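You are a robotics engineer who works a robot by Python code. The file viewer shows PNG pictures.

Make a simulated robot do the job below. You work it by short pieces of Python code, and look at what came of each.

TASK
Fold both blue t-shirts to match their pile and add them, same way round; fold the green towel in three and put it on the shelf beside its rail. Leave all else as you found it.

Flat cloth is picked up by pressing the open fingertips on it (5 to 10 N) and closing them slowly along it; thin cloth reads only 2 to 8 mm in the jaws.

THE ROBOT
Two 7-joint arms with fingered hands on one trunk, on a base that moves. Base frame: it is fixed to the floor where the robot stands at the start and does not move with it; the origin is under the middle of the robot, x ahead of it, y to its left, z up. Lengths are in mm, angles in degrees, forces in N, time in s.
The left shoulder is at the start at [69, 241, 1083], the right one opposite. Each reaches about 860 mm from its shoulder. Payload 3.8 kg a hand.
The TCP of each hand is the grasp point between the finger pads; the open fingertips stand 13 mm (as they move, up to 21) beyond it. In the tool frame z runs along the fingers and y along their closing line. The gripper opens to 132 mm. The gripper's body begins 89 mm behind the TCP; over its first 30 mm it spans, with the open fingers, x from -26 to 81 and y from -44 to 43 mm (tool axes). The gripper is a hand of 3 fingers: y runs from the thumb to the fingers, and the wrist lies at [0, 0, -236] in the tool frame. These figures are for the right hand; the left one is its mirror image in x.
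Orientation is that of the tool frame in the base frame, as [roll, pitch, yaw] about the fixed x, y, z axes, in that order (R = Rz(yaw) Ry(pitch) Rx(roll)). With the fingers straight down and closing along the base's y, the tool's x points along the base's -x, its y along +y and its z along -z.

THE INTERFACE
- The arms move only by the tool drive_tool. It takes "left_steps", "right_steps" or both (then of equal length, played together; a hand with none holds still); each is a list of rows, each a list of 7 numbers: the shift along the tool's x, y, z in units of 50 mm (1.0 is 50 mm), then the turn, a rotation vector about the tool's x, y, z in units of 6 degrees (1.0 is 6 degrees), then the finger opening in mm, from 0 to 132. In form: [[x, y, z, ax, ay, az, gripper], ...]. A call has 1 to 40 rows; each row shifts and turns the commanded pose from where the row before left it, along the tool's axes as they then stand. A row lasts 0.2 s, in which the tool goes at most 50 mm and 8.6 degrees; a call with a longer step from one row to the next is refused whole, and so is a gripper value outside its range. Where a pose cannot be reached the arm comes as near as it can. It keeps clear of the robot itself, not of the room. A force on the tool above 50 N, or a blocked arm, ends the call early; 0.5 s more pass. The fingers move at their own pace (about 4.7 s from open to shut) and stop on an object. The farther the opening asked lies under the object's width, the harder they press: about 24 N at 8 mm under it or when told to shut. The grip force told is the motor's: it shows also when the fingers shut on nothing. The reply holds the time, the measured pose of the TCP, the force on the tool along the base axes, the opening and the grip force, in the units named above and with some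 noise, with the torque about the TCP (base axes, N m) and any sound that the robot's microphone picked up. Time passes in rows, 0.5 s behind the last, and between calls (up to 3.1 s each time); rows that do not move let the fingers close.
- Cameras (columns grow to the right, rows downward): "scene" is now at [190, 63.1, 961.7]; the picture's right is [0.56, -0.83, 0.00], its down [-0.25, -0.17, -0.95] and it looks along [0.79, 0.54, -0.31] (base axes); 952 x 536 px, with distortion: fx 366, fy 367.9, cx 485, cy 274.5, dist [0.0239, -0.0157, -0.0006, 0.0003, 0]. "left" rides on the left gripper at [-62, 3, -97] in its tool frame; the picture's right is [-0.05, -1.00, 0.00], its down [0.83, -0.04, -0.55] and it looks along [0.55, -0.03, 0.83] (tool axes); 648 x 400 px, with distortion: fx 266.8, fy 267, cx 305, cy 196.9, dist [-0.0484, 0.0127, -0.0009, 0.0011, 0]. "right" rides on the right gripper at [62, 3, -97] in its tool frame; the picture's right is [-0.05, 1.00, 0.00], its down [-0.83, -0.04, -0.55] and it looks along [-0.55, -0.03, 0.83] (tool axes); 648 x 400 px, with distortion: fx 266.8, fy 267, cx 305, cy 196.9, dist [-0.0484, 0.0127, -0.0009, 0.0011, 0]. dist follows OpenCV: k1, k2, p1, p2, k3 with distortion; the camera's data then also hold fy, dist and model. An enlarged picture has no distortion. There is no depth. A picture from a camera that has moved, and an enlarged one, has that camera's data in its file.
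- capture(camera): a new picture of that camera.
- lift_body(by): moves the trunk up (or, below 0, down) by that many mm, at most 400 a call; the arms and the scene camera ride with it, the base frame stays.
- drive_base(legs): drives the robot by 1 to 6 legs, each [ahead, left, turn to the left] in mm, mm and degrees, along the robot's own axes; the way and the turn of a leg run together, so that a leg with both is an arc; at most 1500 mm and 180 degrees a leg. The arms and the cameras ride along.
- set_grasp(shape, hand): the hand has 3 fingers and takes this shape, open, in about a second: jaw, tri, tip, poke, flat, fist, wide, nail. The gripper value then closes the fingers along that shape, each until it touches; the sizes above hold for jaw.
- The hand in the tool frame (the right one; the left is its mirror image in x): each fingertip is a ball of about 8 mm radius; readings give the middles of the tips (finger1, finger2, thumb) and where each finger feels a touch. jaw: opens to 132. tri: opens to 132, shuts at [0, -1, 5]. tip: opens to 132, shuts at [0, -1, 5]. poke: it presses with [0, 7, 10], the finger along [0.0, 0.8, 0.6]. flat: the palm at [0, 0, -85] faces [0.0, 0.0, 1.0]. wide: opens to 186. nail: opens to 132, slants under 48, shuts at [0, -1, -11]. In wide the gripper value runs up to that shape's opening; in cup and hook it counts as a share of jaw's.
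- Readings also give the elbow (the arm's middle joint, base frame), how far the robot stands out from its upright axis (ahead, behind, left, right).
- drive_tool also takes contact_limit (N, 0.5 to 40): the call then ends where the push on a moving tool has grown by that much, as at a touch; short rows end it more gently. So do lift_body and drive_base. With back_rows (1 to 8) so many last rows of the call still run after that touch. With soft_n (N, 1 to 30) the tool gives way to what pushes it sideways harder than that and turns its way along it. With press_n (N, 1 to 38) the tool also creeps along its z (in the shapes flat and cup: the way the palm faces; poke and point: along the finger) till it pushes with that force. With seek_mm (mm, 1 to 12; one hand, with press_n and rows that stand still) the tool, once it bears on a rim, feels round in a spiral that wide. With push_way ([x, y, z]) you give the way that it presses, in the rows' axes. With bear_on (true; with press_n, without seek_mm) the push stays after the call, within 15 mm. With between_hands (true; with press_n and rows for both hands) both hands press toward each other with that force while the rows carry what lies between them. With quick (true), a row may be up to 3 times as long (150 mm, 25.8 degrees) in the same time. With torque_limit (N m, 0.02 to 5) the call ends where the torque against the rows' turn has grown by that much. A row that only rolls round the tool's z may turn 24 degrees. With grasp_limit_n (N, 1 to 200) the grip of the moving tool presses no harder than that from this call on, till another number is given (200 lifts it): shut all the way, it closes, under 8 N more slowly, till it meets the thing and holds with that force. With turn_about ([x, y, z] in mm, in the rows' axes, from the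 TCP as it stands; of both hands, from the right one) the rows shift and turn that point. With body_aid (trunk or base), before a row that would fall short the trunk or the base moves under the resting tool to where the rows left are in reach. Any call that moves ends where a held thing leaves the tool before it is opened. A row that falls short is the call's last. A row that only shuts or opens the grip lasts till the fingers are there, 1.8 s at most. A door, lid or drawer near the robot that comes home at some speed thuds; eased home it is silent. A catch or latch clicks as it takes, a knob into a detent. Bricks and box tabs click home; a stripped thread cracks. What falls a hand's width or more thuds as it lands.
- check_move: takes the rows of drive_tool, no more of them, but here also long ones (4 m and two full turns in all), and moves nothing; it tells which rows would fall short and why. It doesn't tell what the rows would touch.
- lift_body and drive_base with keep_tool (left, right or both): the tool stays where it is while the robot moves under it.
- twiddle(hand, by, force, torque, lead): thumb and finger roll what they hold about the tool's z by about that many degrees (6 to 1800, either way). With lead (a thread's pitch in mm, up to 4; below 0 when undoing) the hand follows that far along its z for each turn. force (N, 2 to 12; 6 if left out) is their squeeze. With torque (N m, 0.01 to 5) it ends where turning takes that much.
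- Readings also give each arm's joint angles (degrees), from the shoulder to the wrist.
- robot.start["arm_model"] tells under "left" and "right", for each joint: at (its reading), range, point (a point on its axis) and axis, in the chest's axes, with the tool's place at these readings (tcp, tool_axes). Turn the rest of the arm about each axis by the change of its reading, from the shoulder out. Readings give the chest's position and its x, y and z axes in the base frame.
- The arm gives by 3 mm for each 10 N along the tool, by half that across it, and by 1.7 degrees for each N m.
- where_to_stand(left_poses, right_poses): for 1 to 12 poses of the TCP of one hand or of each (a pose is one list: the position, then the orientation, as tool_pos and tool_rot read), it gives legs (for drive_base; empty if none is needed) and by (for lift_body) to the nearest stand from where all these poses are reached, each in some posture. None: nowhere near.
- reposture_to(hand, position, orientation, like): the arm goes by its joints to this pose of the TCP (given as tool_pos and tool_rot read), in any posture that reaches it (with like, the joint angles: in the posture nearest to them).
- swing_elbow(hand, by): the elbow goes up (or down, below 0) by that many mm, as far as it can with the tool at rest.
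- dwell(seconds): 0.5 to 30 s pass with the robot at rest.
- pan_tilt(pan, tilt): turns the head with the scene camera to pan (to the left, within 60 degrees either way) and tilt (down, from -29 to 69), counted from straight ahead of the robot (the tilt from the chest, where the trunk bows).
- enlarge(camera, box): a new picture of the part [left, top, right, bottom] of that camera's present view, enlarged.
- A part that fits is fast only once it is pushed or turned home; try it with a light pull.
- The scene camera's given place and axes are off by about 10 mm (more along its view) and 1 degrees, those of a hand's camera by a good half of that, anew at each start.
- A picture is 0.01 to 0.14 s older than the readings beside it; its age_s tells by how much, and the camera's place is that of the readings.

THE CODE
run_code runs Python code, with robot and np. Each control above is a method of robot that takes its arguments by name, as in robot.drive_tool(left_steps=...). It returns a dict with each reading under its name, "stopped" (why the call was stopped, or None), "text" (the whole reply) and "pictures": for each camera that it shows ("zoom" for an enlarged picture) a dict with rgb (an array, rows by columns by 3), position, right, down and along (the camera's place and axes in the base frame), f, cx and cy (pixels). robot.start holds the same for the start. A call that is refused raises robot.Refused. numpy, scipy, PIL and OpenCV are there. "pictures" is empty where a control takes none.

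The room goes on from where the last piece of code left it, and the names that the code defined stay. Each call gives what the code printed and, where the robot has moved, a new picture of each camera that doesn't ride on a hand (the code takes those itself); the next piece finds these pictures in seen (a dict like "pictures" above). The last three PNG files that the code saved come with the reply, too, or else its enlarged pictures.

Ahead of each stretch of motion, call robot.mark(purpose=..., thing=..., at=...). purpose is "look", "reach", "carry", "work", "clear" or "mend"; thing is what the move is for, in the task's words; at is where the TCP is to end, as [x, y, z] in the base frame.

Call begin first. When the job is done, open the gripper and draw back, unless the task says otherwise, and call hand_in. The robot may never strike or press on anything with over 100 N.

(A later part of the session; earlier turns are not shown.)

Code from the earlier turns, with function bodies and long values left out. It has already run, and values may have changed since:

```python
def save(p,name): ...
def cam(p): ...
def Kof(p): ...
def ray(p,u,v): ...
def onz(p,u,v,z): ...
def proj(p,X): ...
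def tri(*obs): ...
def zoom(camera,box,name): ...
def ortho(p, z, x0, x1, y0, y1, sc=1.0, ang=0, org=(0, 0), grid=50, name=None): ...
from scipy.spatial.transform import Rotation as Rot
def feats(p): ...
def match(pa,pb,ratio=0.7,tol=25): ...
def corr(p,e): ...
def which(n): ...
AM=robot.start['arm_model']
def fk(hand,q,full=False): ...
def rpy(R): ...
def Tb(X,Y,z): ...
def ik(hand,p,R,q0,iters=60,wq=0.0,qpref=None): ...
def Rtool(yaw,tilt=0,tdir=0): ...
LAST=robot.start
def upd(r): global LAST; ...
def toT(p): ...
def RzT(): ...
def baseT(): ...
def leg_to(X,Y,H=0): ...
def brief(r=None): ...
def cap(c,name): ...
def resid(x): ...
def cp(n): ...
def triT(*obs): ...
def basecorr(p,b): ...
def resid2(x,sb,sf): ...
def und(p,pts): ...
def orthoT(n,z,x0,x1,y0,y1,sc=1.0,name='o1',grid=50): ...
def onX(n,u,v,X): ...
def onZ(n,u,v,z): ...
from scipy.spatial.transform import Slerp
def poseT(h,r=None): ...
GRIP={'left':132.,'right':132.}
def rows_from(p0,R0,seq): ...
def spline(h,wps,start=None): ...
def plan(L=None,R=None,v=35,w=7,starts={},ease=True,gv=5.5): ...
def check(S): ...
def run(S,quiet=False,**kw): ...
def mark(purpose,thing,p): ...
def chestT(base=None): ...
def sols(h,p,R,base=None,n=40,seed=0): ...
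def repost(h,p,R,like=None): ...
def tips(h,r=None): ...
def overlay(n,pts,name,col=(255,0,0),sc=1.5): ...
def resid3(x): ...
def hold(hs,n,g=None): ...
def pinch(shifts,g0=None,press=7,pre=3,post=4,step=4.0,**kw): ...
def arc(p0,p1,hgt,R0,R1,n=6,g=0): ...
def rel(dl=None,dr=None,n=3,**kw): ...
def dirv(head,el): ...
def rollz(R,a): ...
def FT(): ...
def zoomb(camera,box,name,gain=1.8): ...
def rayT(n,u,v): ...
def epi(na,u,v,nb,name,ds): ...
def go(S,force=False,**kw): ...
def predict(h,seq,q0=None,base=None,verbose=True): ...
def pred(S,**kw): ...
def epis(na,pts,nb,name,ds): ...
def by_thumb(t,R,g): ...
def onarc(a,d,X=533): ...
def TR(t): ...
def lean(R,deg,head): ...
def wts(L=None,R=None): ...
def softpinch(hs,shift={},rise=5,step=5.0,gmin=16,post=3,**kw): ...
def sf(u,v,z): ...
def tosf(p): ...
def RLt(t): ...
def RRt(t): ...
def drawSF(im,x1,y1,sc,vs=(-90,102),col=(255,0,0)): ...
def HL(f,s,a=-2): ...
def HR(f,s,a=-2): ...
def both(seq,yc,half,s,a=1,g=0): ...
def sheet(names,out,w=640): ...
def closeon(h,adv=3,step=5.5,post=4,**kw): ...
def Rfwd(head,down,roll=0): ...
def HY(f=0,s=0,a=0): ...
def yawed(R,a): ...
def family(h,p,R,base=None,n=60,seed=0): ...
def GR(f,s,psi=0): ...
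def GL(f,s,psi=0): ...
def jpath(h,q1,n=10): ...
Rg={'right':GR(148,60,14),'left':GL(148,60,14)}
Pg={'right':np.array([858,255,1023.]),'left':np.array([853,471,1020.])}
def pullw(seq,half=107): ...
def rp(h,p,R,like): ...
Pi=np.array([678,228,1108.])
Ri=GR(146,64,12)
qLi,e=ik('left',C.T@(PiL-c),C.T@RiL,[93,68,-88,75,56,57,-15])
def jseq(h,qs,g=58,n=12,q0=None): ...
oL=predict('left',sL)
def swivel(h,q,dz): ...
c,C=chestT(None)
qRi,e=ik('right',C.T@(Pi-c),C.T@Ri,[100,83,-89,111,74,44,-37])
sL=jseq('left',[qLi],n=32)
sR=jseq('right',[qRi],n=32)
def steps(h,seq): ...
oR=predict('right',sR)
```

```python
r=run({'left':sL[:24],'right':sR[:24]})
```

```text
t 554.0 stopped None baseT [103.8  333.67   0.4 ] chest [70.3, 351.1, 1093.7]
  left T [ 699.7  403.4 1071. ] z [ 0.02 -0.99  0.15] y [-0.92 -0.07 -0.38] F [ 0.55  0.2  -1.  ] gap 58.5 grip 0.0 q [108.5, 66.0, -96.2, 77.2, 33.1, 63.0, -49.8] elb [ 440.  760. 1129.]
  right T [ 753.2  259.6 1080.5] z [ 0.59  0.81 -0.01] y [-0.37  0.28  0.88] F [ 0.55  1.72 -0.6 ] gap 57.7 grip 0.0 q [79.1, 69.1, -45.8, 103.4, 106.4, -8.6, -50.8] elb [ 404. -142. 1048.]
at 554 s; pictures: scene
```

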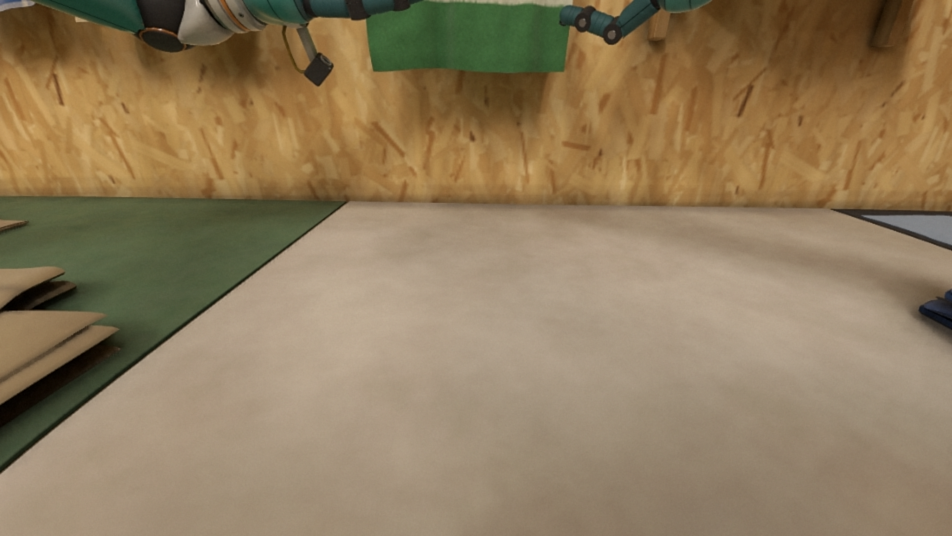

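```python
c,C=chestT(None)
P2=np.array([750,235,1070.]);R2=GR(135,60,12)
q2,e=ik('right',C.T@(P2-c),C.T@R2,[105,77,-88,100,78,35,-20]);print(q2.round(0),e);jpath('right',q2,5)
try:
    r=rp('right',P2,R2,q2);brief()
except robot.Refused as ex: print('refused',ex)
```

```text
[ 97.  72. -88.  97.  79.  44. -30.] 0.194529381564345
0.0 [ 753.  260. 1080.] [ 0.59  0.81 -0.01] elb [ 403. -141. 1048.] wr [ 614.   68. 1083.]
0.2 [ 769.  256. 1075.] [0.64 0.77 0.05] elb [ 408. -138. 1058.] wr [ 619.   74. 1062.]
0.4 [ 777.  251. 1073.] [0.66 0.74 0.13] elb [ 412. -136. 1069.] wr [ 622.   75. 1042.]
0.6 [ 776.  246. 1072.] [0.64 0.74 0.21] elb [ 415. -134. 1079.] wr [ 625.   72. 1022.]
0.8 [ 767.  241. 1072.] [0.6  0.75 0.29] elb [ 417. -132. 1089.] wr [ 626.   64. 1004.]
1.0 [ 750.  235. 1070.] [0.53 0.77 0.35] elb [ 418. -131. 1100.] wr [626.  52. 987.]
refused it found no way there; nothing moved
at 554 s; pictures: scene
```

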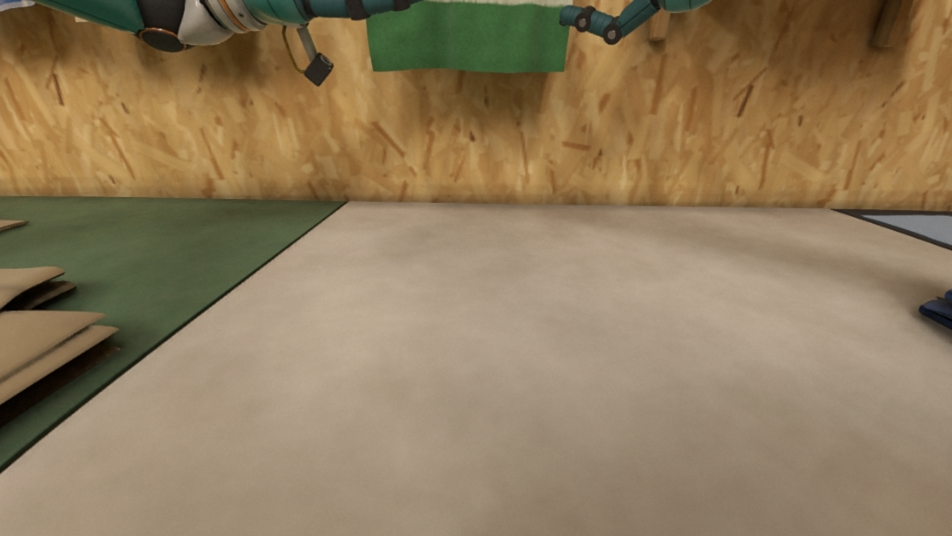

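```python
def fine(h,seq,q0,start,sub=4,lam=100,iters=25,W=None,rw=200,tol=0.05):
    c,C=chestT(None);rg=np.array(AM[h]['range'],float);q=np.array(q0,float);out=[];p0,R0=start;W=np.ones(7) if W is None else np.array(W,float)
    for p1,R1,g in seq:
        sl=Slerp([0,1],Rot.from_matrix([R0,R1]))
        for t in np.linspace(0,1,sub+1)[1:]:
            p=C.T@(p0+(np.array(p1)-p0)*t-c);R=C.T@sl(t).as_matrix()
            for it in range(iters):
                pc,Rc,pts,axs=fk(h,q,True);e=np.concatenate([(p-pc),rw*Rot.from_matrix(R@Rc.T).as_rotvec()])
                if np.linalg.norm(e)<tol: break
                J=np.concatenate([np.cross(axs,pc-pts).T,rw*axs.T]);free=W.copy()
                for k in range(2):
                    Jf=J*free;dq=free*np.degrees(Jf.T@np.linalg.solve(Jf@Jf.T+lam*np.eye(6),e))
                    bad=((q<=rg[:,0]+1.01)&(dq<0))|((q>=rg[:,1]-1.01)&(dq>0))
                    if not bad.any(): break
                    free[bad]=0
                s=np.abs(dq).max()
                if s>10: dq*=10/s
                q=np.clip(q+dq,rg[:,0]+1,rg[:,1]-1)
        pts=fk(h,q,True)[2];out.append((q.copy(),np.linalg.norm(e),C@pts[3]+c,C@pts[5]+c));p0,R0=np.array(p1),R1
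    return out
qa=np.array([135.6,60.8,-84.7,85.5,109.4,-77.8,54.1]);p,R=fk('right',qa);st=(C@p+c,C@R)
for sub,lam,it in ((1,100,25),(2,100,25),(2,25,25),(2,400,25),(2,2500,50),(8,10,25),(2,100,3)):
    o=fine('right',sR[:24],qa,st,sub=sub,lam=lam,iters=it);print(sub,lam,it,o[-1][0].round(0),round(o[-1][1],1),o[-1][2].round(0),[round(x[0][5]) for x in o[16:]])
print(LAST['right_joint angles'])
```

```text
1 100 25 [ 79.  69. -45. 103. 105.  -9. -50.] 0.0 [ 403. -141. 1047.] [-18, -14, -10, -7, -3, -5, -7, -9]
2 100 25 [ 79.  69. -46. 103. 106.  -9. -50.] 0.0 [ 403. -141. 1047.] [-18, -14, -10, -7, -3, -4, -6, -9]
2 25 25 [ 79.  69. -46. 103. 106.  -9. -50.] 0.0 [ 403. -141. 1048.] [-18, -14, -10, -7, -3, -4, -6, -9]
2 400 25 [ 79.  69. -45. 103. 105.  -9. -50.] 0.0 [ 403. -141. 1046.] [-18, -14, -10, -7, -3, -2, -7, -9]
2 2500 50 [104.  77. -82. 104.  79.  11. -12.] 0.0 [ 406. -140. 1138.] [-18, -14, -10, -6, -2, 3, 8, 11]
8 10 25 [ 79.  69. -46. 103. 106.  -9. -50.] 0.0 [ 403. -141. 1048.] [-18, -14, -10, -7, -3, -4, -6, -9]
2 100 3 [104.  77. -82. 104.  79.  11. -12.] 0.0 [ 406. -140. 1137.] [-18, -14, -10, -7, -3, 2, 8, 11]
[79.1, 69.1, -45.8, 103.4, 106.4, -8.6, -50.8]
at 554 s; pictures: none, as the robot has not moved
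```

```python
def simul(h,seq,q0=None,start=None,**kw):
    q0=np.array(LAST[h+'_joint angles'] if q0 is None else q0,float)
    return fine(h,seq,q0,start or poseT(h),sub=2,**kw)
def show(seq,o,k=2):
    for i in sorted(set(list(range(k-1,len(o),k))+[len(o)-1])): x=o[i];print(np.round(seq[i][0]),x[0].round(0),round(x[1],1),x[2].round(0),x[3].round(0))
def Rz_(head,up,R0):
    """R0 turned the short way so that its z points to heading/up"""
    a=np.radians(head);u=np.radians(up);z=np.array([np.cos(a)*np.cos(u),np.sin(a)*np.cos(u),np.sin(u)]);v=np.cross(R0[:,2],z)
    return Rot.from_rotvec(v/np.linalg.norm(v)*np.arcsin(np.linalg.norm(v))).as_matrix()@R0
p0,R0=poseT('right');print(np.degrees(np.arctan2(R0[1,2],R0[0,2])))
for hd in (46,42,38):
    Rw=[((778,236,1078),Rz_(hd,10,R0),57),((790,215,1068),Rz_(hd+5,22,GR(135,55,12)),56),((808,208,1045),Rg['right'],55)]
    S=plan(R=Rw,w=7);o=simul('right',S['right']);print('hd',hd,len(o));show(S['right'],o,1)
```

```text
53.972436400851684
hd 46 8
[ 760.  254. 1080.] [ 78.  68. -45. 103. 106.  -5. -51.] 0.0 [ 402. -141. 1042.] [ 615.   67. 1072.]
[ 773.  242. 1079.] [ 76.  68. -47. 102. 104.   3. -52.] 0.0 [ 401. -140. 1032.] [ 617.   67. 1050.]
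[ 780.  232. 1077.] [ 63.  54. -26. 100.  98.  -7. -61.] 0.0 [ 392. -112.  951.] [ 621.   64. 1029.]
[ 785.  223. 1074.] [ 58.  40. -10.  95. 108. -21. -88.] 0.0 [385. -61. 888.] [ 634.   54. 1007.]
[ 789.  216. 1069.] [  57.   31.   -1.   89.  115.  -31. -107.] 0.0 [384. -22. 863.] [648.  46. 985.]
[ 795.  212. 1062.] [  59.   26.    4.   83.  118.  -39. -120.] 0.0 [391.  -0. 859.] [667.  37. 969.]
[ 803.  208. 1051.] [  61.   24.    7.   75.  121.  -48. -132.] 0.0 [402.  14. 864.] [687.  28. 953.]
[ 808.  208. 1045.] [  63.   23.    9.   70.  123.  -52. -138.] 0.0 [408.  20. 869.] [698.  24. 945.]
hd 42 8
[ 760.  254. 1080.] [ 83.  71. -53. 104. 104.  -1. -46.] 0.0 [ 403. -144. 1064.] [ 612.   69. 1073.]
[ 771.  244. 1079.] [ 91.  74. -68. 105. 114.  15. -53.] 0.0 [ 406. -143. 1091.] [ 609.   74. 1053.]
[ 779.  234. 1078.] [ 89.  72. -69. 104. 115.  23. -57.] 0.0 [ 409. -140. 1081.] [ 608.   78. 1033.]
[ 784.  224. 1074.] [ 84.  70. -65.  99.  94.  26. -44.] 0.0 [ 408. -138. 1058.] [ 622.   65. 1008.]
[ 789.  216. 1069.] [ 83.  68. -67.  93.  80.  33. -35.] 0.0 [ 414. -131. 1047.] [638.  55. 982.]
[ 796.  211. 1061.] [ 85.  66. -72.  86.  68.  40. -27.] 0.0 [ 423. -121. 1047.] [660.  42. 967.]
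[ 804.  208. 1051.] [ 87.  63. -75.  77.  59.  48. -22.] 0.0 [ 435. -106. 1045.] [685.  30. 952.]
[ 808.  208. 1045.] [ 88.  61. -77.  71.  55.  52. -20.] 0.0 [ 442.  -97. 1042.] [698.  24. 945.]
hd 38 9
[ 758.  255. 1080.] [ 87.  73. -60. 105. 104.   2. -44.] 0.0 [ 404. -145. 1082.] [ 611.   71. 1075.]
[ 768.  247. 1080.] [ 97.  75. -77. 106. 119.  18. -55.] 0.0 [ 408. -141. 1114.] [ 604.   78. 1059.]
[ 776.  239. 1079.] [ 99.  74. -81. 108. 127.  28. -63.] 0.0 [ 413. -136. 1114.] [ 597.   88. 1043.]
[ 782.  229. 1076.] [ 94.  73. -78. 105. 118.  32. -59.] 0.0 [ 414. -135. 1096.] [ 604.   84. 1022.]
[ 787.  219. 1072.] [ 90.  71. -76. 100. 102.  35. -50.] 0.0 [ 416. -133. 1077.] [618.  71. 996.]
[ 792.  214. 1066.] [ 89.  68. -77.  93.  88.  40. -41.] 0.0 [ 421. -126. 1066.] [637.  60. 975.]
[ 798.  210. 1059.] [ 91.  66. -81.  86.  75.  45. -32.] 0.0 [ 430. -117. 1065.] [660.  44. 963.]
[ 804.  208. 1050.] [ 92.  63. -84.  77.  66.  51. -25.] 0.0 [ 441. -103. 1061.] [685.  30. 951.]
[ 808.  208. 1045.] [ 93.  61. -86.  71.  62.  55. -23.] 0.0 [ 447.  -93. 1059.] [698.  24. 945.]
at 554 s; pictures: none, as the robot has not moved
```

```python
hd=36
Rw=[((778,236,1078),Rz_(hd,10,R0),57),((790,215,1068),Rz_(hd+7,22,GR(135,55,12)),56),((808,208,1045),Rg['right'],55)]
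Lw=[(sL[27][0],sL[27][1],57),(sL[30][0],sL[30][1],56),((803,518,1042),Rg['left'],55)]
S=plan(L=Lw,R=Rw,w=7.5)
for h in S: o=simul(h,S[h]);show(S[h],o,2)
print(check(S))
n1=4
r=go({h:S[h][:n1] for h in S})
if r and LAST['right_joint angles'][5]>12:
    r=go({h:S[h][n1:] for h in S})
    cap('left','t1l');cap('right','t1r');cap('scene','t1s')
```

```text
[ 715.  420. 1070.] [106.  66. -96.  76.  39.  64. -45.] 0.0 [ 438.  764. 1119.] [ 695.  650. 1018.]
[ 734.  442. 1067.] [103.  67. -96.  76.  46.  63. -38.] 0.0 [ 433.  771. 1109.] [689. 663. 997.]
[ 753.  470. 1060.] [100.  68. -95.  75.  53.  63. -30.] 0.0 [ 427.  778. 1098.] [682. 679. 976.]
[ 773.  497. 1051.] [ 97.  68. -95.  75.  60.  62. -24.] 0.0 [ 423.  782. 1088.] [676. 692. 957.]
[ 797.  515. 1044.] [ 96.  65. -94.  68.  62.  64. -18.] 0.0 [ 431.  773. 1076.] [689. 701. 944.]
[ 803.  518. 1042.] [ 96.  64. -94.  67.  63.  64. -17.] 0.0 [ 433.  770. 1073.] [693. 701. 942.]
[ 764.  251. 1080.] [ 97.  76. -75. 106. 117.  14. -53.] 0.0 [ 406. -142. 1116.] [ 605.   76. 1067.]
[ 775.  240. 1079.] [101.  74. -83. 109. 130.  29. -65.] 0.0 [ 414. -135. 1120.] [ 593.   92. 1045.]
[ 783.  226. 1075.] [ 95.  72. -80. 104. 115.  35. -58.] 0.0 [ 416. -133. 1095.] [ 605.   83. 1013.]
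[ 791.  214. 1067.] [ 91.  69. -80.  94.  91.  41. -42.] 0.0 [ 422. -126. 1073.] [634.  62. 977.]
[ 804.  208. 1050.] [ 93.  64. -86.  77.  68.  52. -26.] 0.0 [ 442. -102. 1066.] [684.  31. 951.]
[ 808.  208. 1045.] [ 94.  61. -88.  71.  63.  56. -23.] 0.0 [ 449.  -92. 1063.] [698.  24. 945.]
every row is in reach
left fingertips at the last pose, as now bent (base frame): [[657.0, 642.0, 1055.0], [662.0, 657.0, 1072.0], [717.0, 678.0, 1023.0]]
right fingertips at the last pose, as now bent (base frame): [[716.0, 375.0, 1058.0], [727.0, 363.0, 1076.0], [784.0, 365.0, 1026.0]]
t 555.5 stopped None baseT [103.8  333.67   0.4 ] chest [70.7, 350.9, 1093.6]
  left T [ 734.4  442.  1066.8] z [ 0.19 -0.94  0.29] y [-0.98 -0.2   0.01] F [ 0.49 -0.61 -0.3 ] gap 57.5 grip 0.1 q [102.3, 67.0, -94.0, 75.9, 44.7, 62.4, -37.1] elb [ 432.  772. 1106.]
  right T [ 775.   239.2 1078.7] z [0.77 0.62 0.14] y [-0.38  0.27  0.88] F [ 0.2   1.49 -1.1 ] gap 57.7 grip 0.1 q [100.5, 74.4, -82.7, 108.9, 131.2, 29.8, -66.3] elb [ 414. -136. 1120.]
t 557.5 stopped None baseT [103.8  333.67   0.4 ] chest [70.4, 350.8, 1093.9]
  left T [ 802.4  518.1 1041.8] z [ 0.46 -0.78  0.42] y [-0.82 -0.2   0.53] F [ 0.82  0.04 -0.9 ] gap 55.6 grip 0.1 q [94.8, 64.4, -92.7, 66.6, 61.3, 63.6, -16.1] elb [ 432.  771. 1071.]
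  right T [ 808.1  208.3 1044.8] z [0.46 0.78 0.42] y [-0.82  0.2   0.53] F [ 0.51  1.02 -1.3 ] gap 55.9 grip 0.2 q [93.7, 61.3, -87.1, 71.3, 62.8, 55.7, -22.8] elb [ 449.  -91. 1061.]
at 558 s; pictures: scene, t1l.png, t1r.png, t1s.png
```

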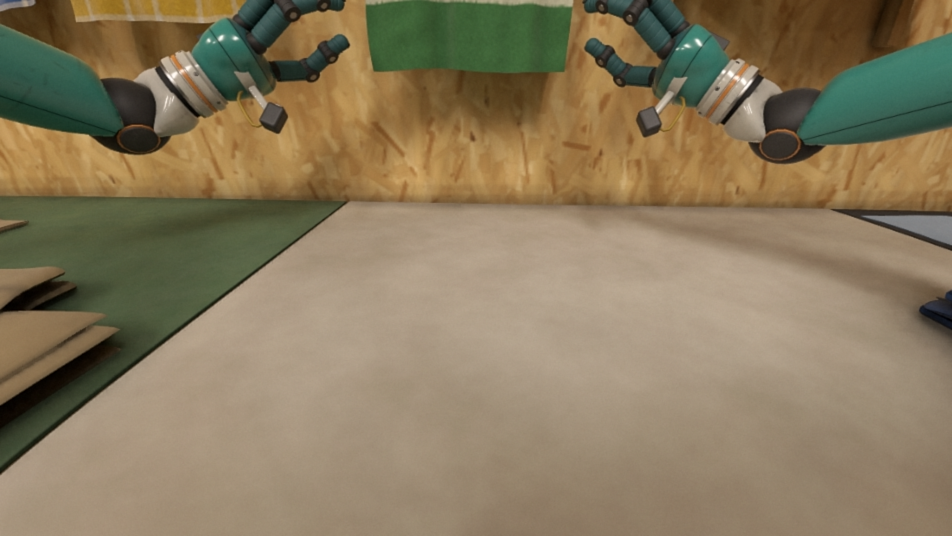

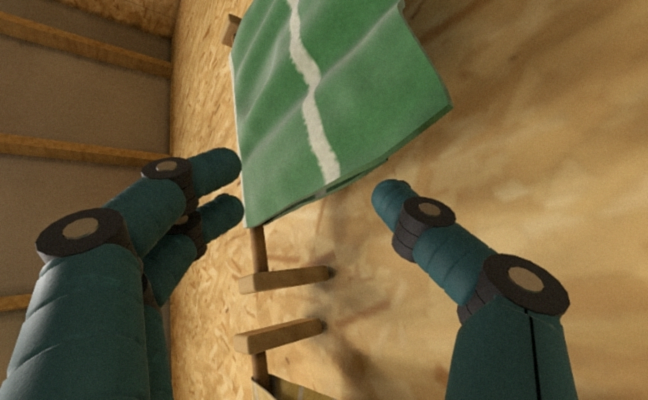

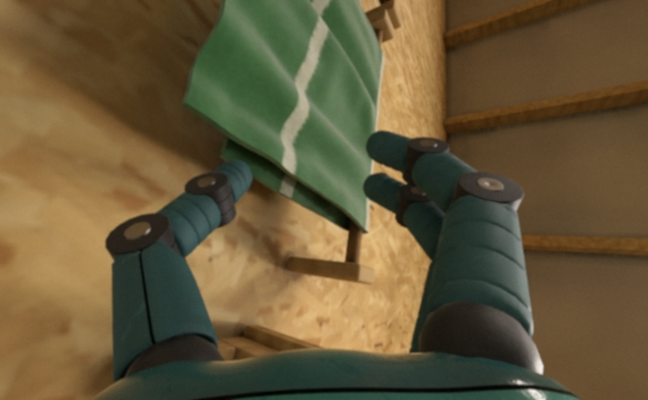

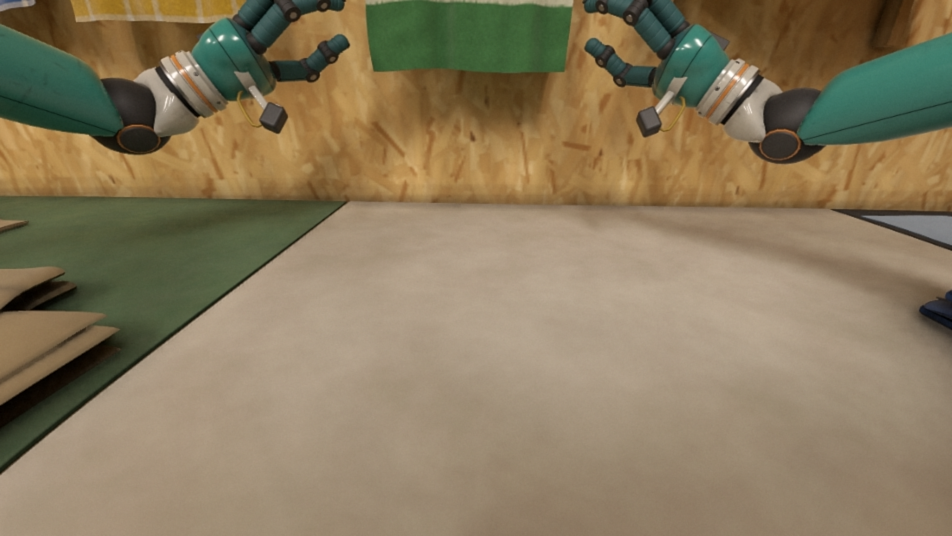

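```python
print(triT(('t1l',449,105),('t1s',373,70)));print(triT(('t1r',185,101),('t1s',565,72)))
print(LAST['left_fingertips'],LAST['right_fingertips']);print(tips('left').round(0),tips('right').round(0))
zoomb('left',[330,0,520,200],'z1',1.3);zoomb('right',[140,20,330,220],'z2',1.3)
```

```text
(array([850., 490., 996.]), [4.9, 4.9])
(array([ 858.,  234., 1002.]), [1.9, 1.9])
[[-12.7, 36.1, 4.9], [11.4, 35.7, 5.4], [-0.3, -36.8, 4.1]] [[12.3, 36.4, 4.4], [-12.0, 35.7, 5.5], [-0.6, -37.4, 4.4]]
[[ 771.  499. 1054.]
 [ 779.  513. 1071.]
 [ 835.  522. 1024.]] [[ 776.  226. 1057.]
 [ 785.  213. 1075.]
 [ 841.  204. 1027.]]
at 558 s; pictures: z1.png, z2.png
```

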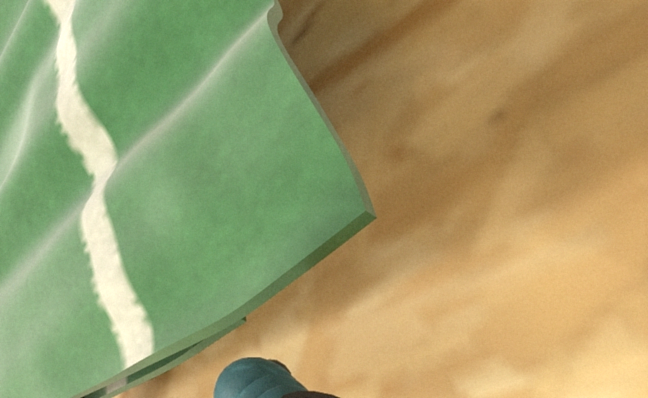

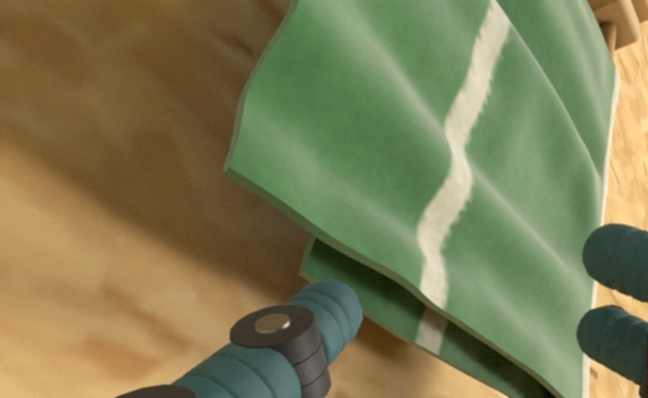

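```python
print(onX('t1l',449,105,850),onX('t1r',185,101,858))
Pg={'right':np.array([860,250,1020.]),'left':np.array([853,473,1015.])}
Lw=[((838,512,1020),Rg['left'],54),(Pg['left'],Rg['left'],52)]
Rw=[((846,212,1024),Rg['right'],54),(Pg['right'],Rg['right'],52)]
Sa=plan(L=Lw,R=Rw,v=20);qg={}
for h in Sa: o=simul(h,Sa[h]);show(Sa[h],o,2);qg[h]=o[-1][0]
stg={h:(Pg[h],Rg[h],0) for h in Pg}
def trial(seq,dpsi=0,half=110,verbose=False):
    L2,R2=pullw([(X,yc,z,f,s,ps+dpsi) for X,yc,z,f,s,ps in seq],half)
    S=plan(L=L2,R=R2,starts=stg,v=32,w=7);res=[]
    for h in S:
        o=fine(h,S[h],qg[h],stg[h][:2],sub=2);Q=np.array([x[0] for x in o])
        res.append((round(max(x[1] for x in o),1),int(np.abs(np.diff(Q,axis=0)).max()),Q[-1].round(0).astype(int).tolist(),int(min(x[2][2] for x in o))))
        if verbose: show(S[h],o,1)
    return res
for s1,s2,s3 in ((48,36,50),(46,30,46),(44,34,54),(60,56,36),(62,50,30)):
    seq=[(810,361,1060,136,s1,4),(755,361,1120,116,s2,0),(690,360,1230,95,s3,0),(615,355,1390,75,45,0),(545,350,1515,60,45,0)]
    for d in (-3,0,3): print((s1,s2,s3),d,trial(seq,d))
```

```text
[850. 489. 992.] [ 858.  235. 1001.]
[ 823.  516. 1028.] [ 94.  59. -93.  57.  60.  66. -13.] 0.0 [ 447.  747. 1056.] [713. 700. 928.]
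[ 847.  498. 1017.] [ 95.  51. -94.  45.  60.  68.  -9.] 0.0 [ 465.  711. 1038.] [737. 682. 916.]
[ 853.  473. 1015.] [ 95.  48. -93.  44.  60.  66. -10.] 0.0 [ 472.  696. 1035.] [743. 656. 915.]
[ 831.  209. 1032.] [ 94.  56. -88.  61.  61.  59. -18.] 0.0 [ 462.  -68. 1049.] [721.  26. 931.]
[ 855.  225. 1021.] [ 95.  49. -89.  50.  60.  61. -14.] 0.0 [ 478.  -32. 1036.] [745.  41. 921.]
[ 860.  250. 1020.] [ 96.  45. -89.  48.  60.  59. -15.] 0.0 [ 484.  -14. 1032.] [750.  66. 920.]
(48, 36, 50) -3 [(np.float64(73.8), 49, [169, 73, -88, 56, -27, 77, 171], 1041), (np.float64(0.0), 46, [169, 73, -74, 73, 125, -74, 30], 1036)]
(48, 36, 50) 0 [(np.float64(0.0), 23, [157, 71, -52, 72, 113, -84, 33], 1042), (np.float64(17.8), 68, [169, 72, -72, 75, 121, -74, 35], 1036)]
(48, 36, 50) 3 [(np.float64(0.3), 53, [169, 75, -72, 74, 120, -76, 33], 1042), (np.float64(25.7), 81, [169, 72, -71, 76, 117, -75, 38], 1035)]
(46, 30, 46) -3 [(np.float64(0.0), 16, [169, 75, -75, 71, 128, -76, 25], 1040), (np.float64(12.5), 60, [169, 73, -74, 73, 125, -74, 30], 1035)]
(46, 30, 46) 0 [(np.float64(0.8), 54, [169, 75, -74, 73, 124, -76, 29], 1041), (np.float64(20.6), 76, [169, 72, -72, 75, 121, -74, 35], 1035)]
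(46, 30, 46) 3 [(np.float64(7.9), 79, [169, 75, -72, 74, 120, -76, 33], 1041), (np.float64(28.2), 89, [169, 72, -71, 76, 117, -75, 38], 1034)]
(44, 34, 54) -3 [(np.float64(73.8), 36, [169, 73, -88, 56, -27, 77, 171], 1039), (np.float64(0.0), 22, [169, 73, -74, 73, 125, -74, 30], 1034)]
(44, 34, 54) 0 [(np.float64(82.3), 57, [169, 73, -88, 57, -29, 76, 171], 1039), (np.float64(0.0), 62, [169, 72, -72, 75, 121, -74, 35], 1033)]
(44, 34, 54) 3 [(np.float64(0.0), 19, [166, 74, -67, 74, 118, -78, 34], 1039), (np.float64(17.7), 77, [169, 72, -71, 76, 117, -75, 38], 1030)]
(60, 56, 36) -3 [(np.float64(10.8), 72, [169, 75, -75, 71, 128, -76, 25], 1045), (np.float64(27.0), 78, [169, 73, -74, 73, 125, -74, 30], 1041)]
(60, 56, 36) 0 [(np.float64(19.3), 88, [169, 75, -74, 73, 124, -76, 29], 1046), (np.float64(35.8), 88, [169, 72, -72, 75, 121, -74, 35], 1042)]
(60, 56, 36) 3 [(np.float64(38.8), 79, [169, 75, -72, 74, 120, -76, 33], 1048), (np.float64(53.7), 78, [169, 72, -71, 76, 117, -75, 38], 1043)]
(62, 50, 30) -3 [(np.float64(22.7), 84, [169, 75, -75, 71, 128, -76, 25], 1044), (np.float64(36.7), 82, [169, 73, -74, 73, 125, -74, 30], 1041)]
(62, 50, 30) 0 [(np.float64(36.8), 79, [169, 75, -74, 73, 124, -76, 29], 1047), (np.float64(49.9), 75, [169, 72, -72, 75, 121, -74, 35], 1043)]
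(62, 50, 30) 3 [(np.float64(44.8), 88, [169, 75, -72, 74, 120, -76, 33], 1048), (np.float64(58.2), 83, [169, 72, -71, 76, 117, -75, 38], 1044)]
at 558 s; pictures: none, as the robot has not moved
```

```python
import time
base_w=[(815,356,1055,135),(765,348,1095,112),(720,340,1150,88),(660,335,1280,68),(545,335,1510,55)]
def mk(h,ss,d=0,half=110,bw=None):
    bw=bw or base_w
    if h=='left': return [((X,yc+half,z),GL(f,s,(8 if i==0 else 0)+d),0) for i,((X,yc,z,f),s) in enumerate(zip(bw,ss))]
    return [((X,yc-half,z),GR(f,s,(8 if i==0 else 0)+d),0) for i,((X,yc,z,f),s) in enumerate(zip(bw,ss))]
def tr(h,ss,d=0,verbose=False):
    S=plan(**{h[0].upper():mk(h,ss,d)},starts=stg,v=32,w=7)
    o=fine(h,S[h],qg[h],stg[h][:2],sub=2,iters=15);Q=np.array([x[0] for x in o])
    if verbose: show(S[h],o,1)
    return max(x[1] for x in o)+np.abs(np.diff(Q,axis=0)).max()+(100 if Q[-1][5]>0 else 0)
t0=time.time()
for h in ('right','left'):
    for ss in ((54,54,40,42,45),(54,50,34,42,45),(54,58,44,44,45),(54,60,48,44,45),(40,36,52,54,48),(38,32,50,54,48),(42,40,58,56,48),(36,36,56,56,48)):
        print(h,ss,[round(tr(h,ss,d)) for d in (-4,-2,0,2,4)],round(time.time()-t0))
```

```text
right (54, 54, 40, 42, 45) [60, 75, 91, 104, 116] 0
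right (54, 50, 34, 42, 45) [71, 88, 97, 315, 122] 1
right (54, 58, 44, 44, 45) [26, 34, 71, 89, 103] 1
right (54, 60, 48, 44, 45) [250, 25, 31, 80, 97] 1
right (40, 36, 52, 54, 48) [25, 12, 16, 21, 22] 2
right (38, 32, 50, 54, 48) [13, 15, 20, 21, 23] 2
right (42, 40, 58, 56, 48) [204, 215, 225, 13, 17] 2
right (36, 36, 56, 56, 48) [212, 21, 12, 16, 21] 2
left (54, 54, 40, 42, 45) [30, 64, 81, 95, 108] 3
left (54, 50, 34, 42, 45) [61, 77, 88, 101, 526] 3
left (54, 58, 44, 44, 45) [22, 25, 39, 77, 95] 3
left (54, 60, 48, 44, 45) [236, 242, 26, 55, 86] 4
left (40, 36, 52, 54, 48) [202, 214, 21, 15, 21] 4
left (38, 32, 50, 54, 48) [216, 14, 14, 20, 23] 4
left (42, 40, 58, 56, 48) [195, 205, 211, 223, 243] 5
left (36, 36, 56, 56, 48) [200, 211, 225, 22, 14] 5
at 558 s; pictures: none, as the robot has not moved
```

```python
mark('reach','green towel',Pg['right'])
r=go(Sa)
cap('left','t2l');cap('right','t2r');zoomb('scene',[330,0,610,150],'z1',1.4)
```

```text
t 559.2 stopped None baseT [103.8  333.67   0.4 ] chest [70.5, 350.9, 1093.7]
  left T [ 853.4  473.  1014.7] z [ 0.47 -0.78  0.42] y [-0.82 -0.21  0.53] F [ 0.98 -0.2  -0.5 ] gap 52.8 grip 0.0 q [95.7, 48.0, -94.7, 44.3, 61.4, 66.6, -10.7] elb [ 473.  695. 1036.]
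  right T [ 859.8  249.6 1020.2] z [0.47 0.77 0.42] y [-0.82  0.21  0.53] F [ 0.37  1.35 -1.3 ] gap 52.8 grip 0.1 q [95.9, 45.5, -89.8, 48.1, 61.1, 59.4, -15.8] elb [ 485.  -15. 1034.]
at 559 s; pictures: scene, t2l.png, t2r.png, z1.png
```

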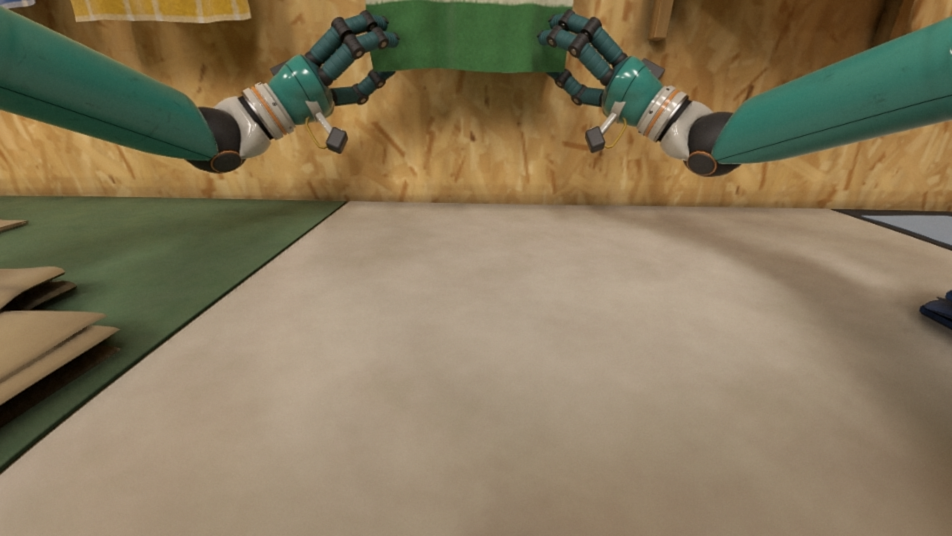

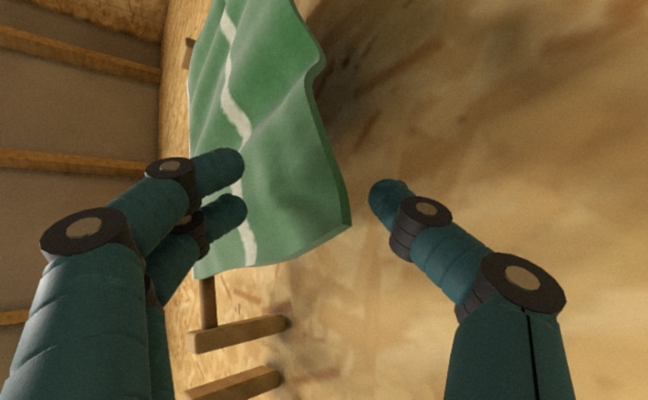

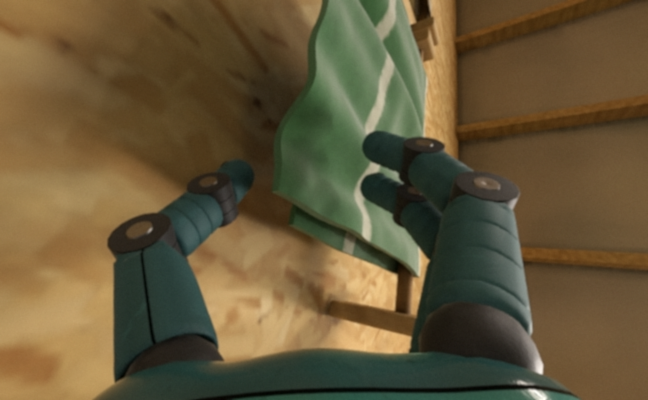

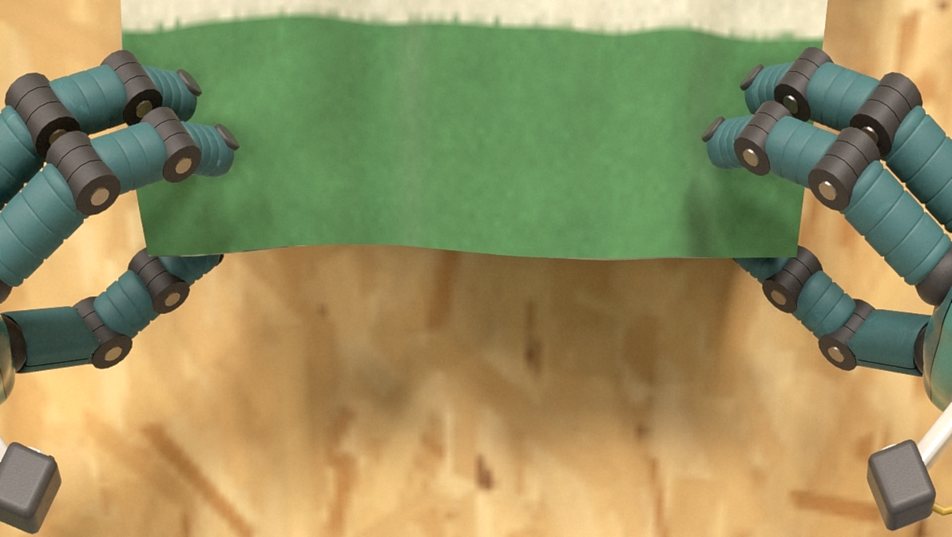

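```python
S={}
for h,sg in (('left',-1),('right',1)):
    p,R=poseT(h);d=np.array([3,2*sg,3.]);gs=list(np.arange(GRIP[h]-5.5,10,-5.5))+[0]*4
    S[h]=[(p+d*min(1,(i+1)/3),R,g) for i,g in enumerate(gs)]
r=run(S)
zoomb('left',[200,100,420,280],'z2',1.4);zoomb('right',[200,90,420,270],'z3',1.4);zoomb('scene',[330,0,610,150],'z1',1.4)
```

```text
t 562.8 stopped None baseT [103.8  333.67   0.4 ] chest [70.6, 350.9, 1093.7]
  left T [ 856.5  471.5 1018. ] z [ 0.47 -0.78  0.42] y [-0.82 -0.21  0.53] F [ 1.18 -0.24 -0.2 ] gap 7.3 grip 23.8 q [96.1, 47.4, -94.7, 43.1, 61.2, 66.5, -9.9] elb [ 474.  692. 1037.]
  right T [ 863.6  251.7 1023.4] z [0.47 0.77 0.42] y [-0.82  0.21  0.53] F [ 0.18  0.88 -1.1 ] gap 9.6 grip 24.0 q [96.3, 44.8, -89.9, 46.8, 60.8, 59.4, -15.0] elb [ 486.  -10. 1034.]
at 563 s; pictures: scene, z2.png, z3.png, z1.png
```

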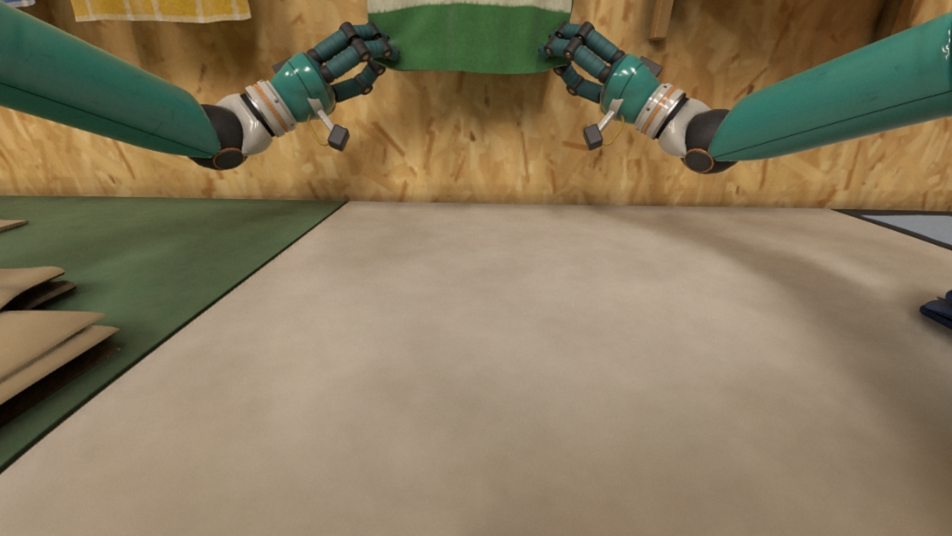

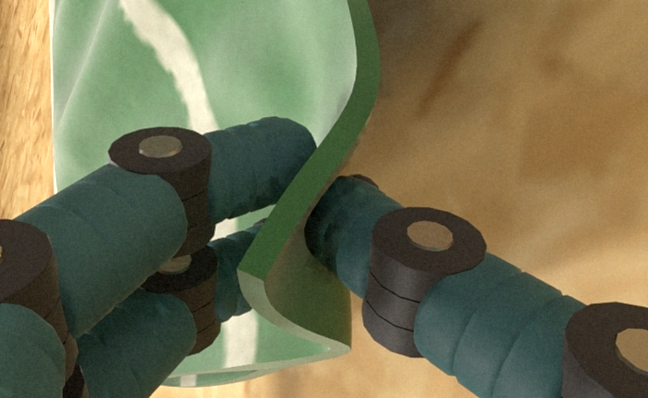

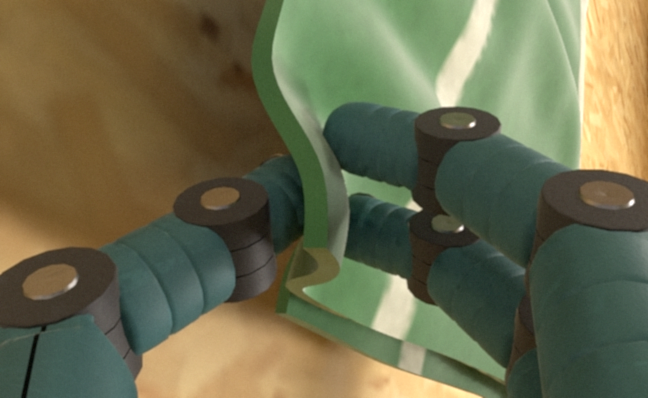

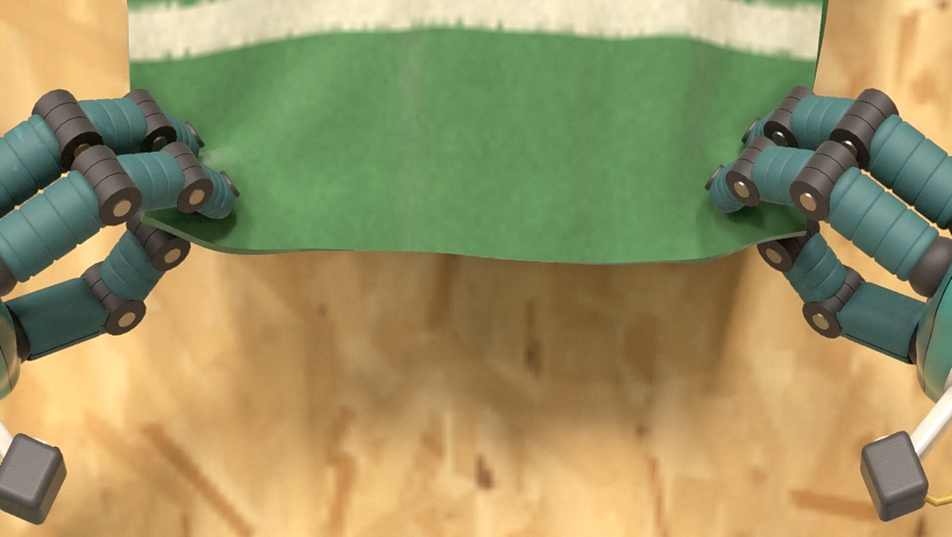

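```python
qg={h:np.array(LAST[h+'_joint angles']) for h in ('left','right')};stg={h:(*poseT(h),0) for h in qg}
def mk(h,ss,d=0,half=108.5,bw=None):
    bw=bw or base_w
    if h=='left': return [((X,yc+half,z),GL(f,s,(8 if i==0 else 0)+d),0) for i,((X,yc,z,f),s) in enumerate(zip(bw,ss))]
    return [((X,yc-half,z),GR(f,s,(8 if i==0 else 0)+d),0) for i,((X,yc,z,f),s) in enumerate(zip(bw,ss))]
for h in ('right','left'):
    for ss in ((38,32,50,54,48),(38,30,50,54,48),(36,30,52,54,48),(40,33,48,54,48),(38,32,48,58,48)):
        print(h,ss,[round(tr(h,ss,d)) for d in (-4,-2,0,2,4,6)])
ss=(38,32,50,54,48)
S=plan(L=mk('left',ss,2),R=mk('right',ss,1),v=32,w=7)
for h in S: show(S[h],simul(h,S[h]),1)
print(check(S))
```

```text
right (38, 32, 50, 54, 48) [13, 15, 20, 21, 22, 41]
right (38, 30, 50, 54, 48) [14, 17, 20, 22, 23, 42]
right (36, 30, 52, 54, 48) [14, 15, 20, 21, 22, 36]
right (40, 33, 48, 54, 48) [12, 17, 20, 20, 24, 49]
right (38, 32, 48, 58, 48) [13, 13, 15, 17, 18, 19]
left (38, 32, 50, 54, 48) [216, 14, 14, 20, 22, 24]
left (38, 30, 50, 54, 48) [31, 13, 16, 20, 23, 25]
left (36, 30, 52, 54, 48) [217, 18, 14, 19, 22, 24]
left (40, 33, 48, 54, 48) [27, 12, 16, 19, 20, 30]
left (38, 32, 48, 58, 48) [23, 12, 12, 16, 18, 19]
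[ 851.  471. 1023.] [ 95.  50. -93.  51.  64.  63. -14.] 0.0 [ 468.  707. 1040.] [734. 646. 917.]
[ 839.  469. 1034.] [ 93.  54. -88.  63.  72.  59. -21.] 0.0 [ 456.  729. 1040.] [709. 627. 916.]
[ 827.  467. 1045.] [ 90.  57. -83.  73.  80.  56. -30.] 0.0 [ 446.  744. 1036.] [684. 606. 919.]
[ 814.  464. 1056.] [ 88.  59. -79.  82.  89.  54. -38.] 0.0 [ 437.  755. 1032.] [659. 585. 925.]
[ 800.  462. 1067.] [ 87.  63. -77.  92.  98.  49. -42.] 0.0 [ 425.  775. 1046.] [632. 581. 951.]
[ 785.  460. 1078.] [ 88.  68. -75. 101. 109.  45. -47.] 0.0 [ 413.  791. 1061.] [606. 578. 979.]
[ 770.  457. 1090.] [ 90.  72. -75. 108. 121.  42. -52.] 0.0 [ 402.  803. 1080.] [ 583.  576. 1009.]
[ 758.  455. 1102.] [ 93.  76. -75. 113. 129.  36. -53.] 0.0 [ 390.  814. 1102.] [ 570.  583. 1039.]
[ 748.  453. 1112.] [ 96.  80. -74. 115. 134.  28. -50.] 0.0 [ 378.  823. 1121.] [ 564.  595. 1069.]
[ 738.  451. 1124.] [ 99.  83. -74. 115. 138.  19. -48.] 0.0 [ 366.  829. 1139.] [ 562.  606. 1099.]
[ 728.  450. 1138.] [104.  86. -75. 115. 143.  10. -45.] 0.0 [ 356.  833. 1155.] [ 561.  617. 1131.]
[ 715.  448. 1157.] [113.  89. -80. 114. 150.   2. -44.] 0.0 [ 345.  834. 1180.] [ 559.  625. 1167.]
[ 702.  446. 1185.] [132.  91. -97. 114. 156.  -2. -39.] 0.0 [ 330.  829. 1219.] [ 550.  626. 1208.]
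[ 689.  445. 1214.] [ 149.   91. -110.  113.  158.   -7.  -32.] 0.0 [ 316.  823. 1249.] [ 542.  627. 1247.]
[ 677.  444. 1243.] [ 160.   90. -118.  111.  157.  -13.  -24.] 0.0 [ 303.  817. 1270.] [ 535.  628. 1285.]
[ 664.  444. 1272.] [ 168.   89. -122.  108.  157.  -19.  -17.] 0.0 [ 293.  812. 1285.] [ 527.  630. 1321.]
[ 650.  444. 1300.] [ 169.   89. -117.  106.  147.  -26.   -3.] 0.0 [ 289.  813. 1287.] [ 515.  628. 1356.]
[ 637.  444. 1328.] [ 169.   89. -110.  104.  140.  -32.    7.] 0.0 [ 288.  811. 1290.] [ 500.  626. 1390.]
[ 623.  444. 1356.] [ 169.   88. -105.  101.  137.  -39.   14.] 0.0 [ 288.  808. 1295.] [ 486.  624. 1423.]
[ 609.  444. 1384.] [169.  87. -99.  97. 135. -45.  19.] 0.0 [ 290.  802. 1302.] [ 472.  622. 1456.]
[ 595.  444. 1412.] [169.  85. -94.  93. 134. -52.  23.] 0.0 [ 293.  794. 1310.] [ 458.  621. 1489.]
[ 581.  444. 1440.] [169.  83. -89.  88. 132. -59.  27.] 0.0 [ 297.  784. 1319.] [ 444.  619. 1521.]
[ 566.  444. 1468.] [169.  79. -83.  82. 131. -65.  29.] 0.0 [ 302.  770. 1330.] [ 430.  617. 1553.]
[ 552.  444. 1496.] [169.  75. -77.  75. 128. -73.  32.] 0.0 [ 309.  753. 1342.] [ 416.  615. 1585.]
[ 545.  444. 1510.] [169.  73. -74.  71. 127. -77.  33.] 0.0 [ 312.  743. 1349.] [ 409.  615. 1601.]
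[ 857.  251. 1027.] [ 95.  47. -87.  54.  64.  57. -19.] 0.0 [ 481.  -25. 1033.] [739.  76. 921.]
[ 843.  250. 1036.] [ 92.  51. -82.  65.  72.  53. -27.] 0.0 [ 470.  -46. 1028.] [713.  91. 919.]
[ 829.  249. 1046.] [ 88.  53. -77.  74.  80.  51. -35.] 0.0 [ 460.  -61. 1019.] [687. 108. 920.]
[ 814.  247. 1056.] [ 85.  54. -72.  82.  89.  50. -44.] 0.0 [ 451.  -71. 1009.] [661. 124. 925.]
[ 800.  245. 1066.] [ 84.  58. -69.  93.  99.  45. -50.] 0.0 [ 439.  -93. 1019.] [634. 123. 950.]
[ 785.  243. 1078.] [ 83.  63. -68. 101. 111.  41. -56.] 0.0 [ 429. -112. 1033.] [608. 121. 978.]
[ 770.  240. 1090.] [ 85.  67. -67. 109. 125.  40. -62.] 0.0 [ 419. -127. 1053.] [ 585.  119. 1009.]
[ 758.  238. 1102.] [ 88.  72. -67. 113. 135.  35. -63.] 0.0 [ 409. -141. 1078.] [ 572.  107. 1039.]
[ 748.  236. 1112.] [ 91.  77. -68. 115. 142.  28. -61.] 0.0 [ 396. -152. 1102.] [ 567.   91. 1069.]
[ 738.  234. 1124.] [ 96.  81. -69. 116. 148.  20. -59.] 0.0 [ 384. -161. 1125.] [ 564.   76. 1099.]
[ 728.  233. 1138.] [102.  85. -72. 116. 156.  11. -58.] 0.0 [ 372. -166. 1149.] [ 564.   62. 1131.]
[ 715.  231. 1157.] [114.  88. -81. 115. 163.   4. -56.] 0.0 [ 358. -167. 1182.] [ 562.   52. 1167.]
[ 702.  229. 1185.] [135.  90. -99. 115. 163.  -1. -46.] 0.0 [ 340. -163. 1224.] [ 553.   47. 1208.]
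[ 689.  228. 1214.] [ 152.   90. -114.  114.  163.   -6.  -37.] 0.0 [ 324. -158. 1254.] [ 545.   43. 1247.]
[ 677.  227. 1243.] [ 164.   89. -123.  111.  163.  -12.  -29.] 0.0 [ 309. -152. 1276.] [ 538.   40. 1285.]
[ 664.  227. 1272.] [ 169.   89. -123.  109.  156.  -19.  -16.] 0.0 [ 301. -150. 1285.] [ 530.   38. 1321.]
[ 650.  226. 1300.] [ 169.   90. -116.  107.  145.  -26.   -2.] 0.0 [ 298. -151. 1286.] [ 518.   39. 1356.]
[ 637.  226. 1328.] [ 169.   90. -110.  104.  139.  -32.    8.] 0.0 [ 297. -150. 1289.] [ 503.   41. 1390.]
[ 623.  226. 1356.] [ 169.   89. -104.  102.  136.  -39.   15.] 0.0 [ 297. -146. 1294.] [ 489.   43. 1423.]
[ 609.  226. 1384.] [169.  87. -99.  98. 134. -45.  20.] 0.0 [ 299. -140. 1301.] [ 475.   45. 1456.]
[ 595.  226. 1412.] [169.  85. -94.  94. 133. -52.  24.] 0.0 [ 302. -132. 1309.] [ 461.   47. 1489.]
[ 581.  226. 1440.] [169.  83. -88.  88. 132. -59.  27.] 0.0 [ 306. -121. 1319.] [ 447.   49. 1521.]
[ 566.  226. 1468.] [169.  79. -83.  82. 130. -65.  30.] 0.0 [ 311. -107. 1330.] [ 433.   51. 1553.]
[ 552.  226. 1496.] [169.  75. -77.  76. 128. -73.  33.] 0.0 [ 317.  -90. 1342.] [ 419.   52. 1585.]
[ 545.  226. 1510.] [169.  73. -74.  72. 126. -77.  34.] 0.0 [ 320.  -79. 1349.] [ 412.   53. 1601.]
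every row is in reach
left fingertips at the last pose, as now bent (base frame): [[449.0, 534.0, 1521.0], [459.0, 553.0, 1511.0], [445.0, 543.0, 1506.0]]
right fingertips at the last pose, as now bent (base frame): [[486.0, 340.0, 1520.0], [504.0, 326.0, 1510.0], [485.0, 330.0, 1503.0]]
at 563 s; pictures: scene
```

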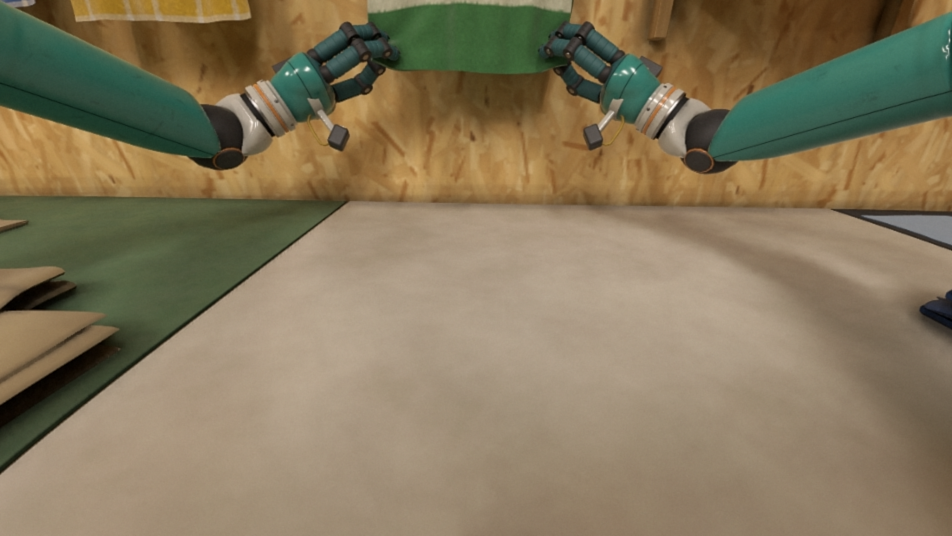

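```python
ss=(38,32,48,58,48)
S=plan(L=mk('left',ss,1),R=mk('right',ss,-1),v=30,w=7)
ok=True
for h in S:
    o=simul(h,S[h]);print(h,max(x[1] for x in o),o[-1][0].round(0));ok&=o[-1][0][5]<0
mark('carry','green towel',(545,226,1510))
if ok:
    upd(robot.pan_tilt(pan=0,tilt=0))
    r=go(S)
    cap('left','t3l');cap('right','t3r')
```

```text
left 0.022700545782018904 [169.  73. -75.  71. 128. -76.  31.]
right 0.04087538691348871 [169.  73. -75.  71. 129. -76.  31.]
t 569.7 stopped None baseT [103.8  333.67   0.4 ] chest [70.7, 350.9, 1093.4]
  left T [ 545.7  444.6 1510.4] z [ 0.56 -0.74 -0.38] y [0.58 0.01 0.82] F [ 0.71 -0.04 -1.  ] gap 7.0 grip 24.0 q [156.4, 68.9, -50.8, 69.9, 114.4, -85.1, 36.7] elb [ 351.  730. 1330.]
  right T [ 544.   227.1 1509.4] z [ 0.53  0.75 -0.38] y [0.58 0.01 0.82] F [ 0.47  1.33 -0.6 ] gap 8.1 grip 23.6 q [156.1, 68.6, -50.1, 70.3, 114.6, -85.2, 36.7] elb [ 361.  -65. 1330.]
at 571 s; pictures: scene, t3l.png, t3r.png
```

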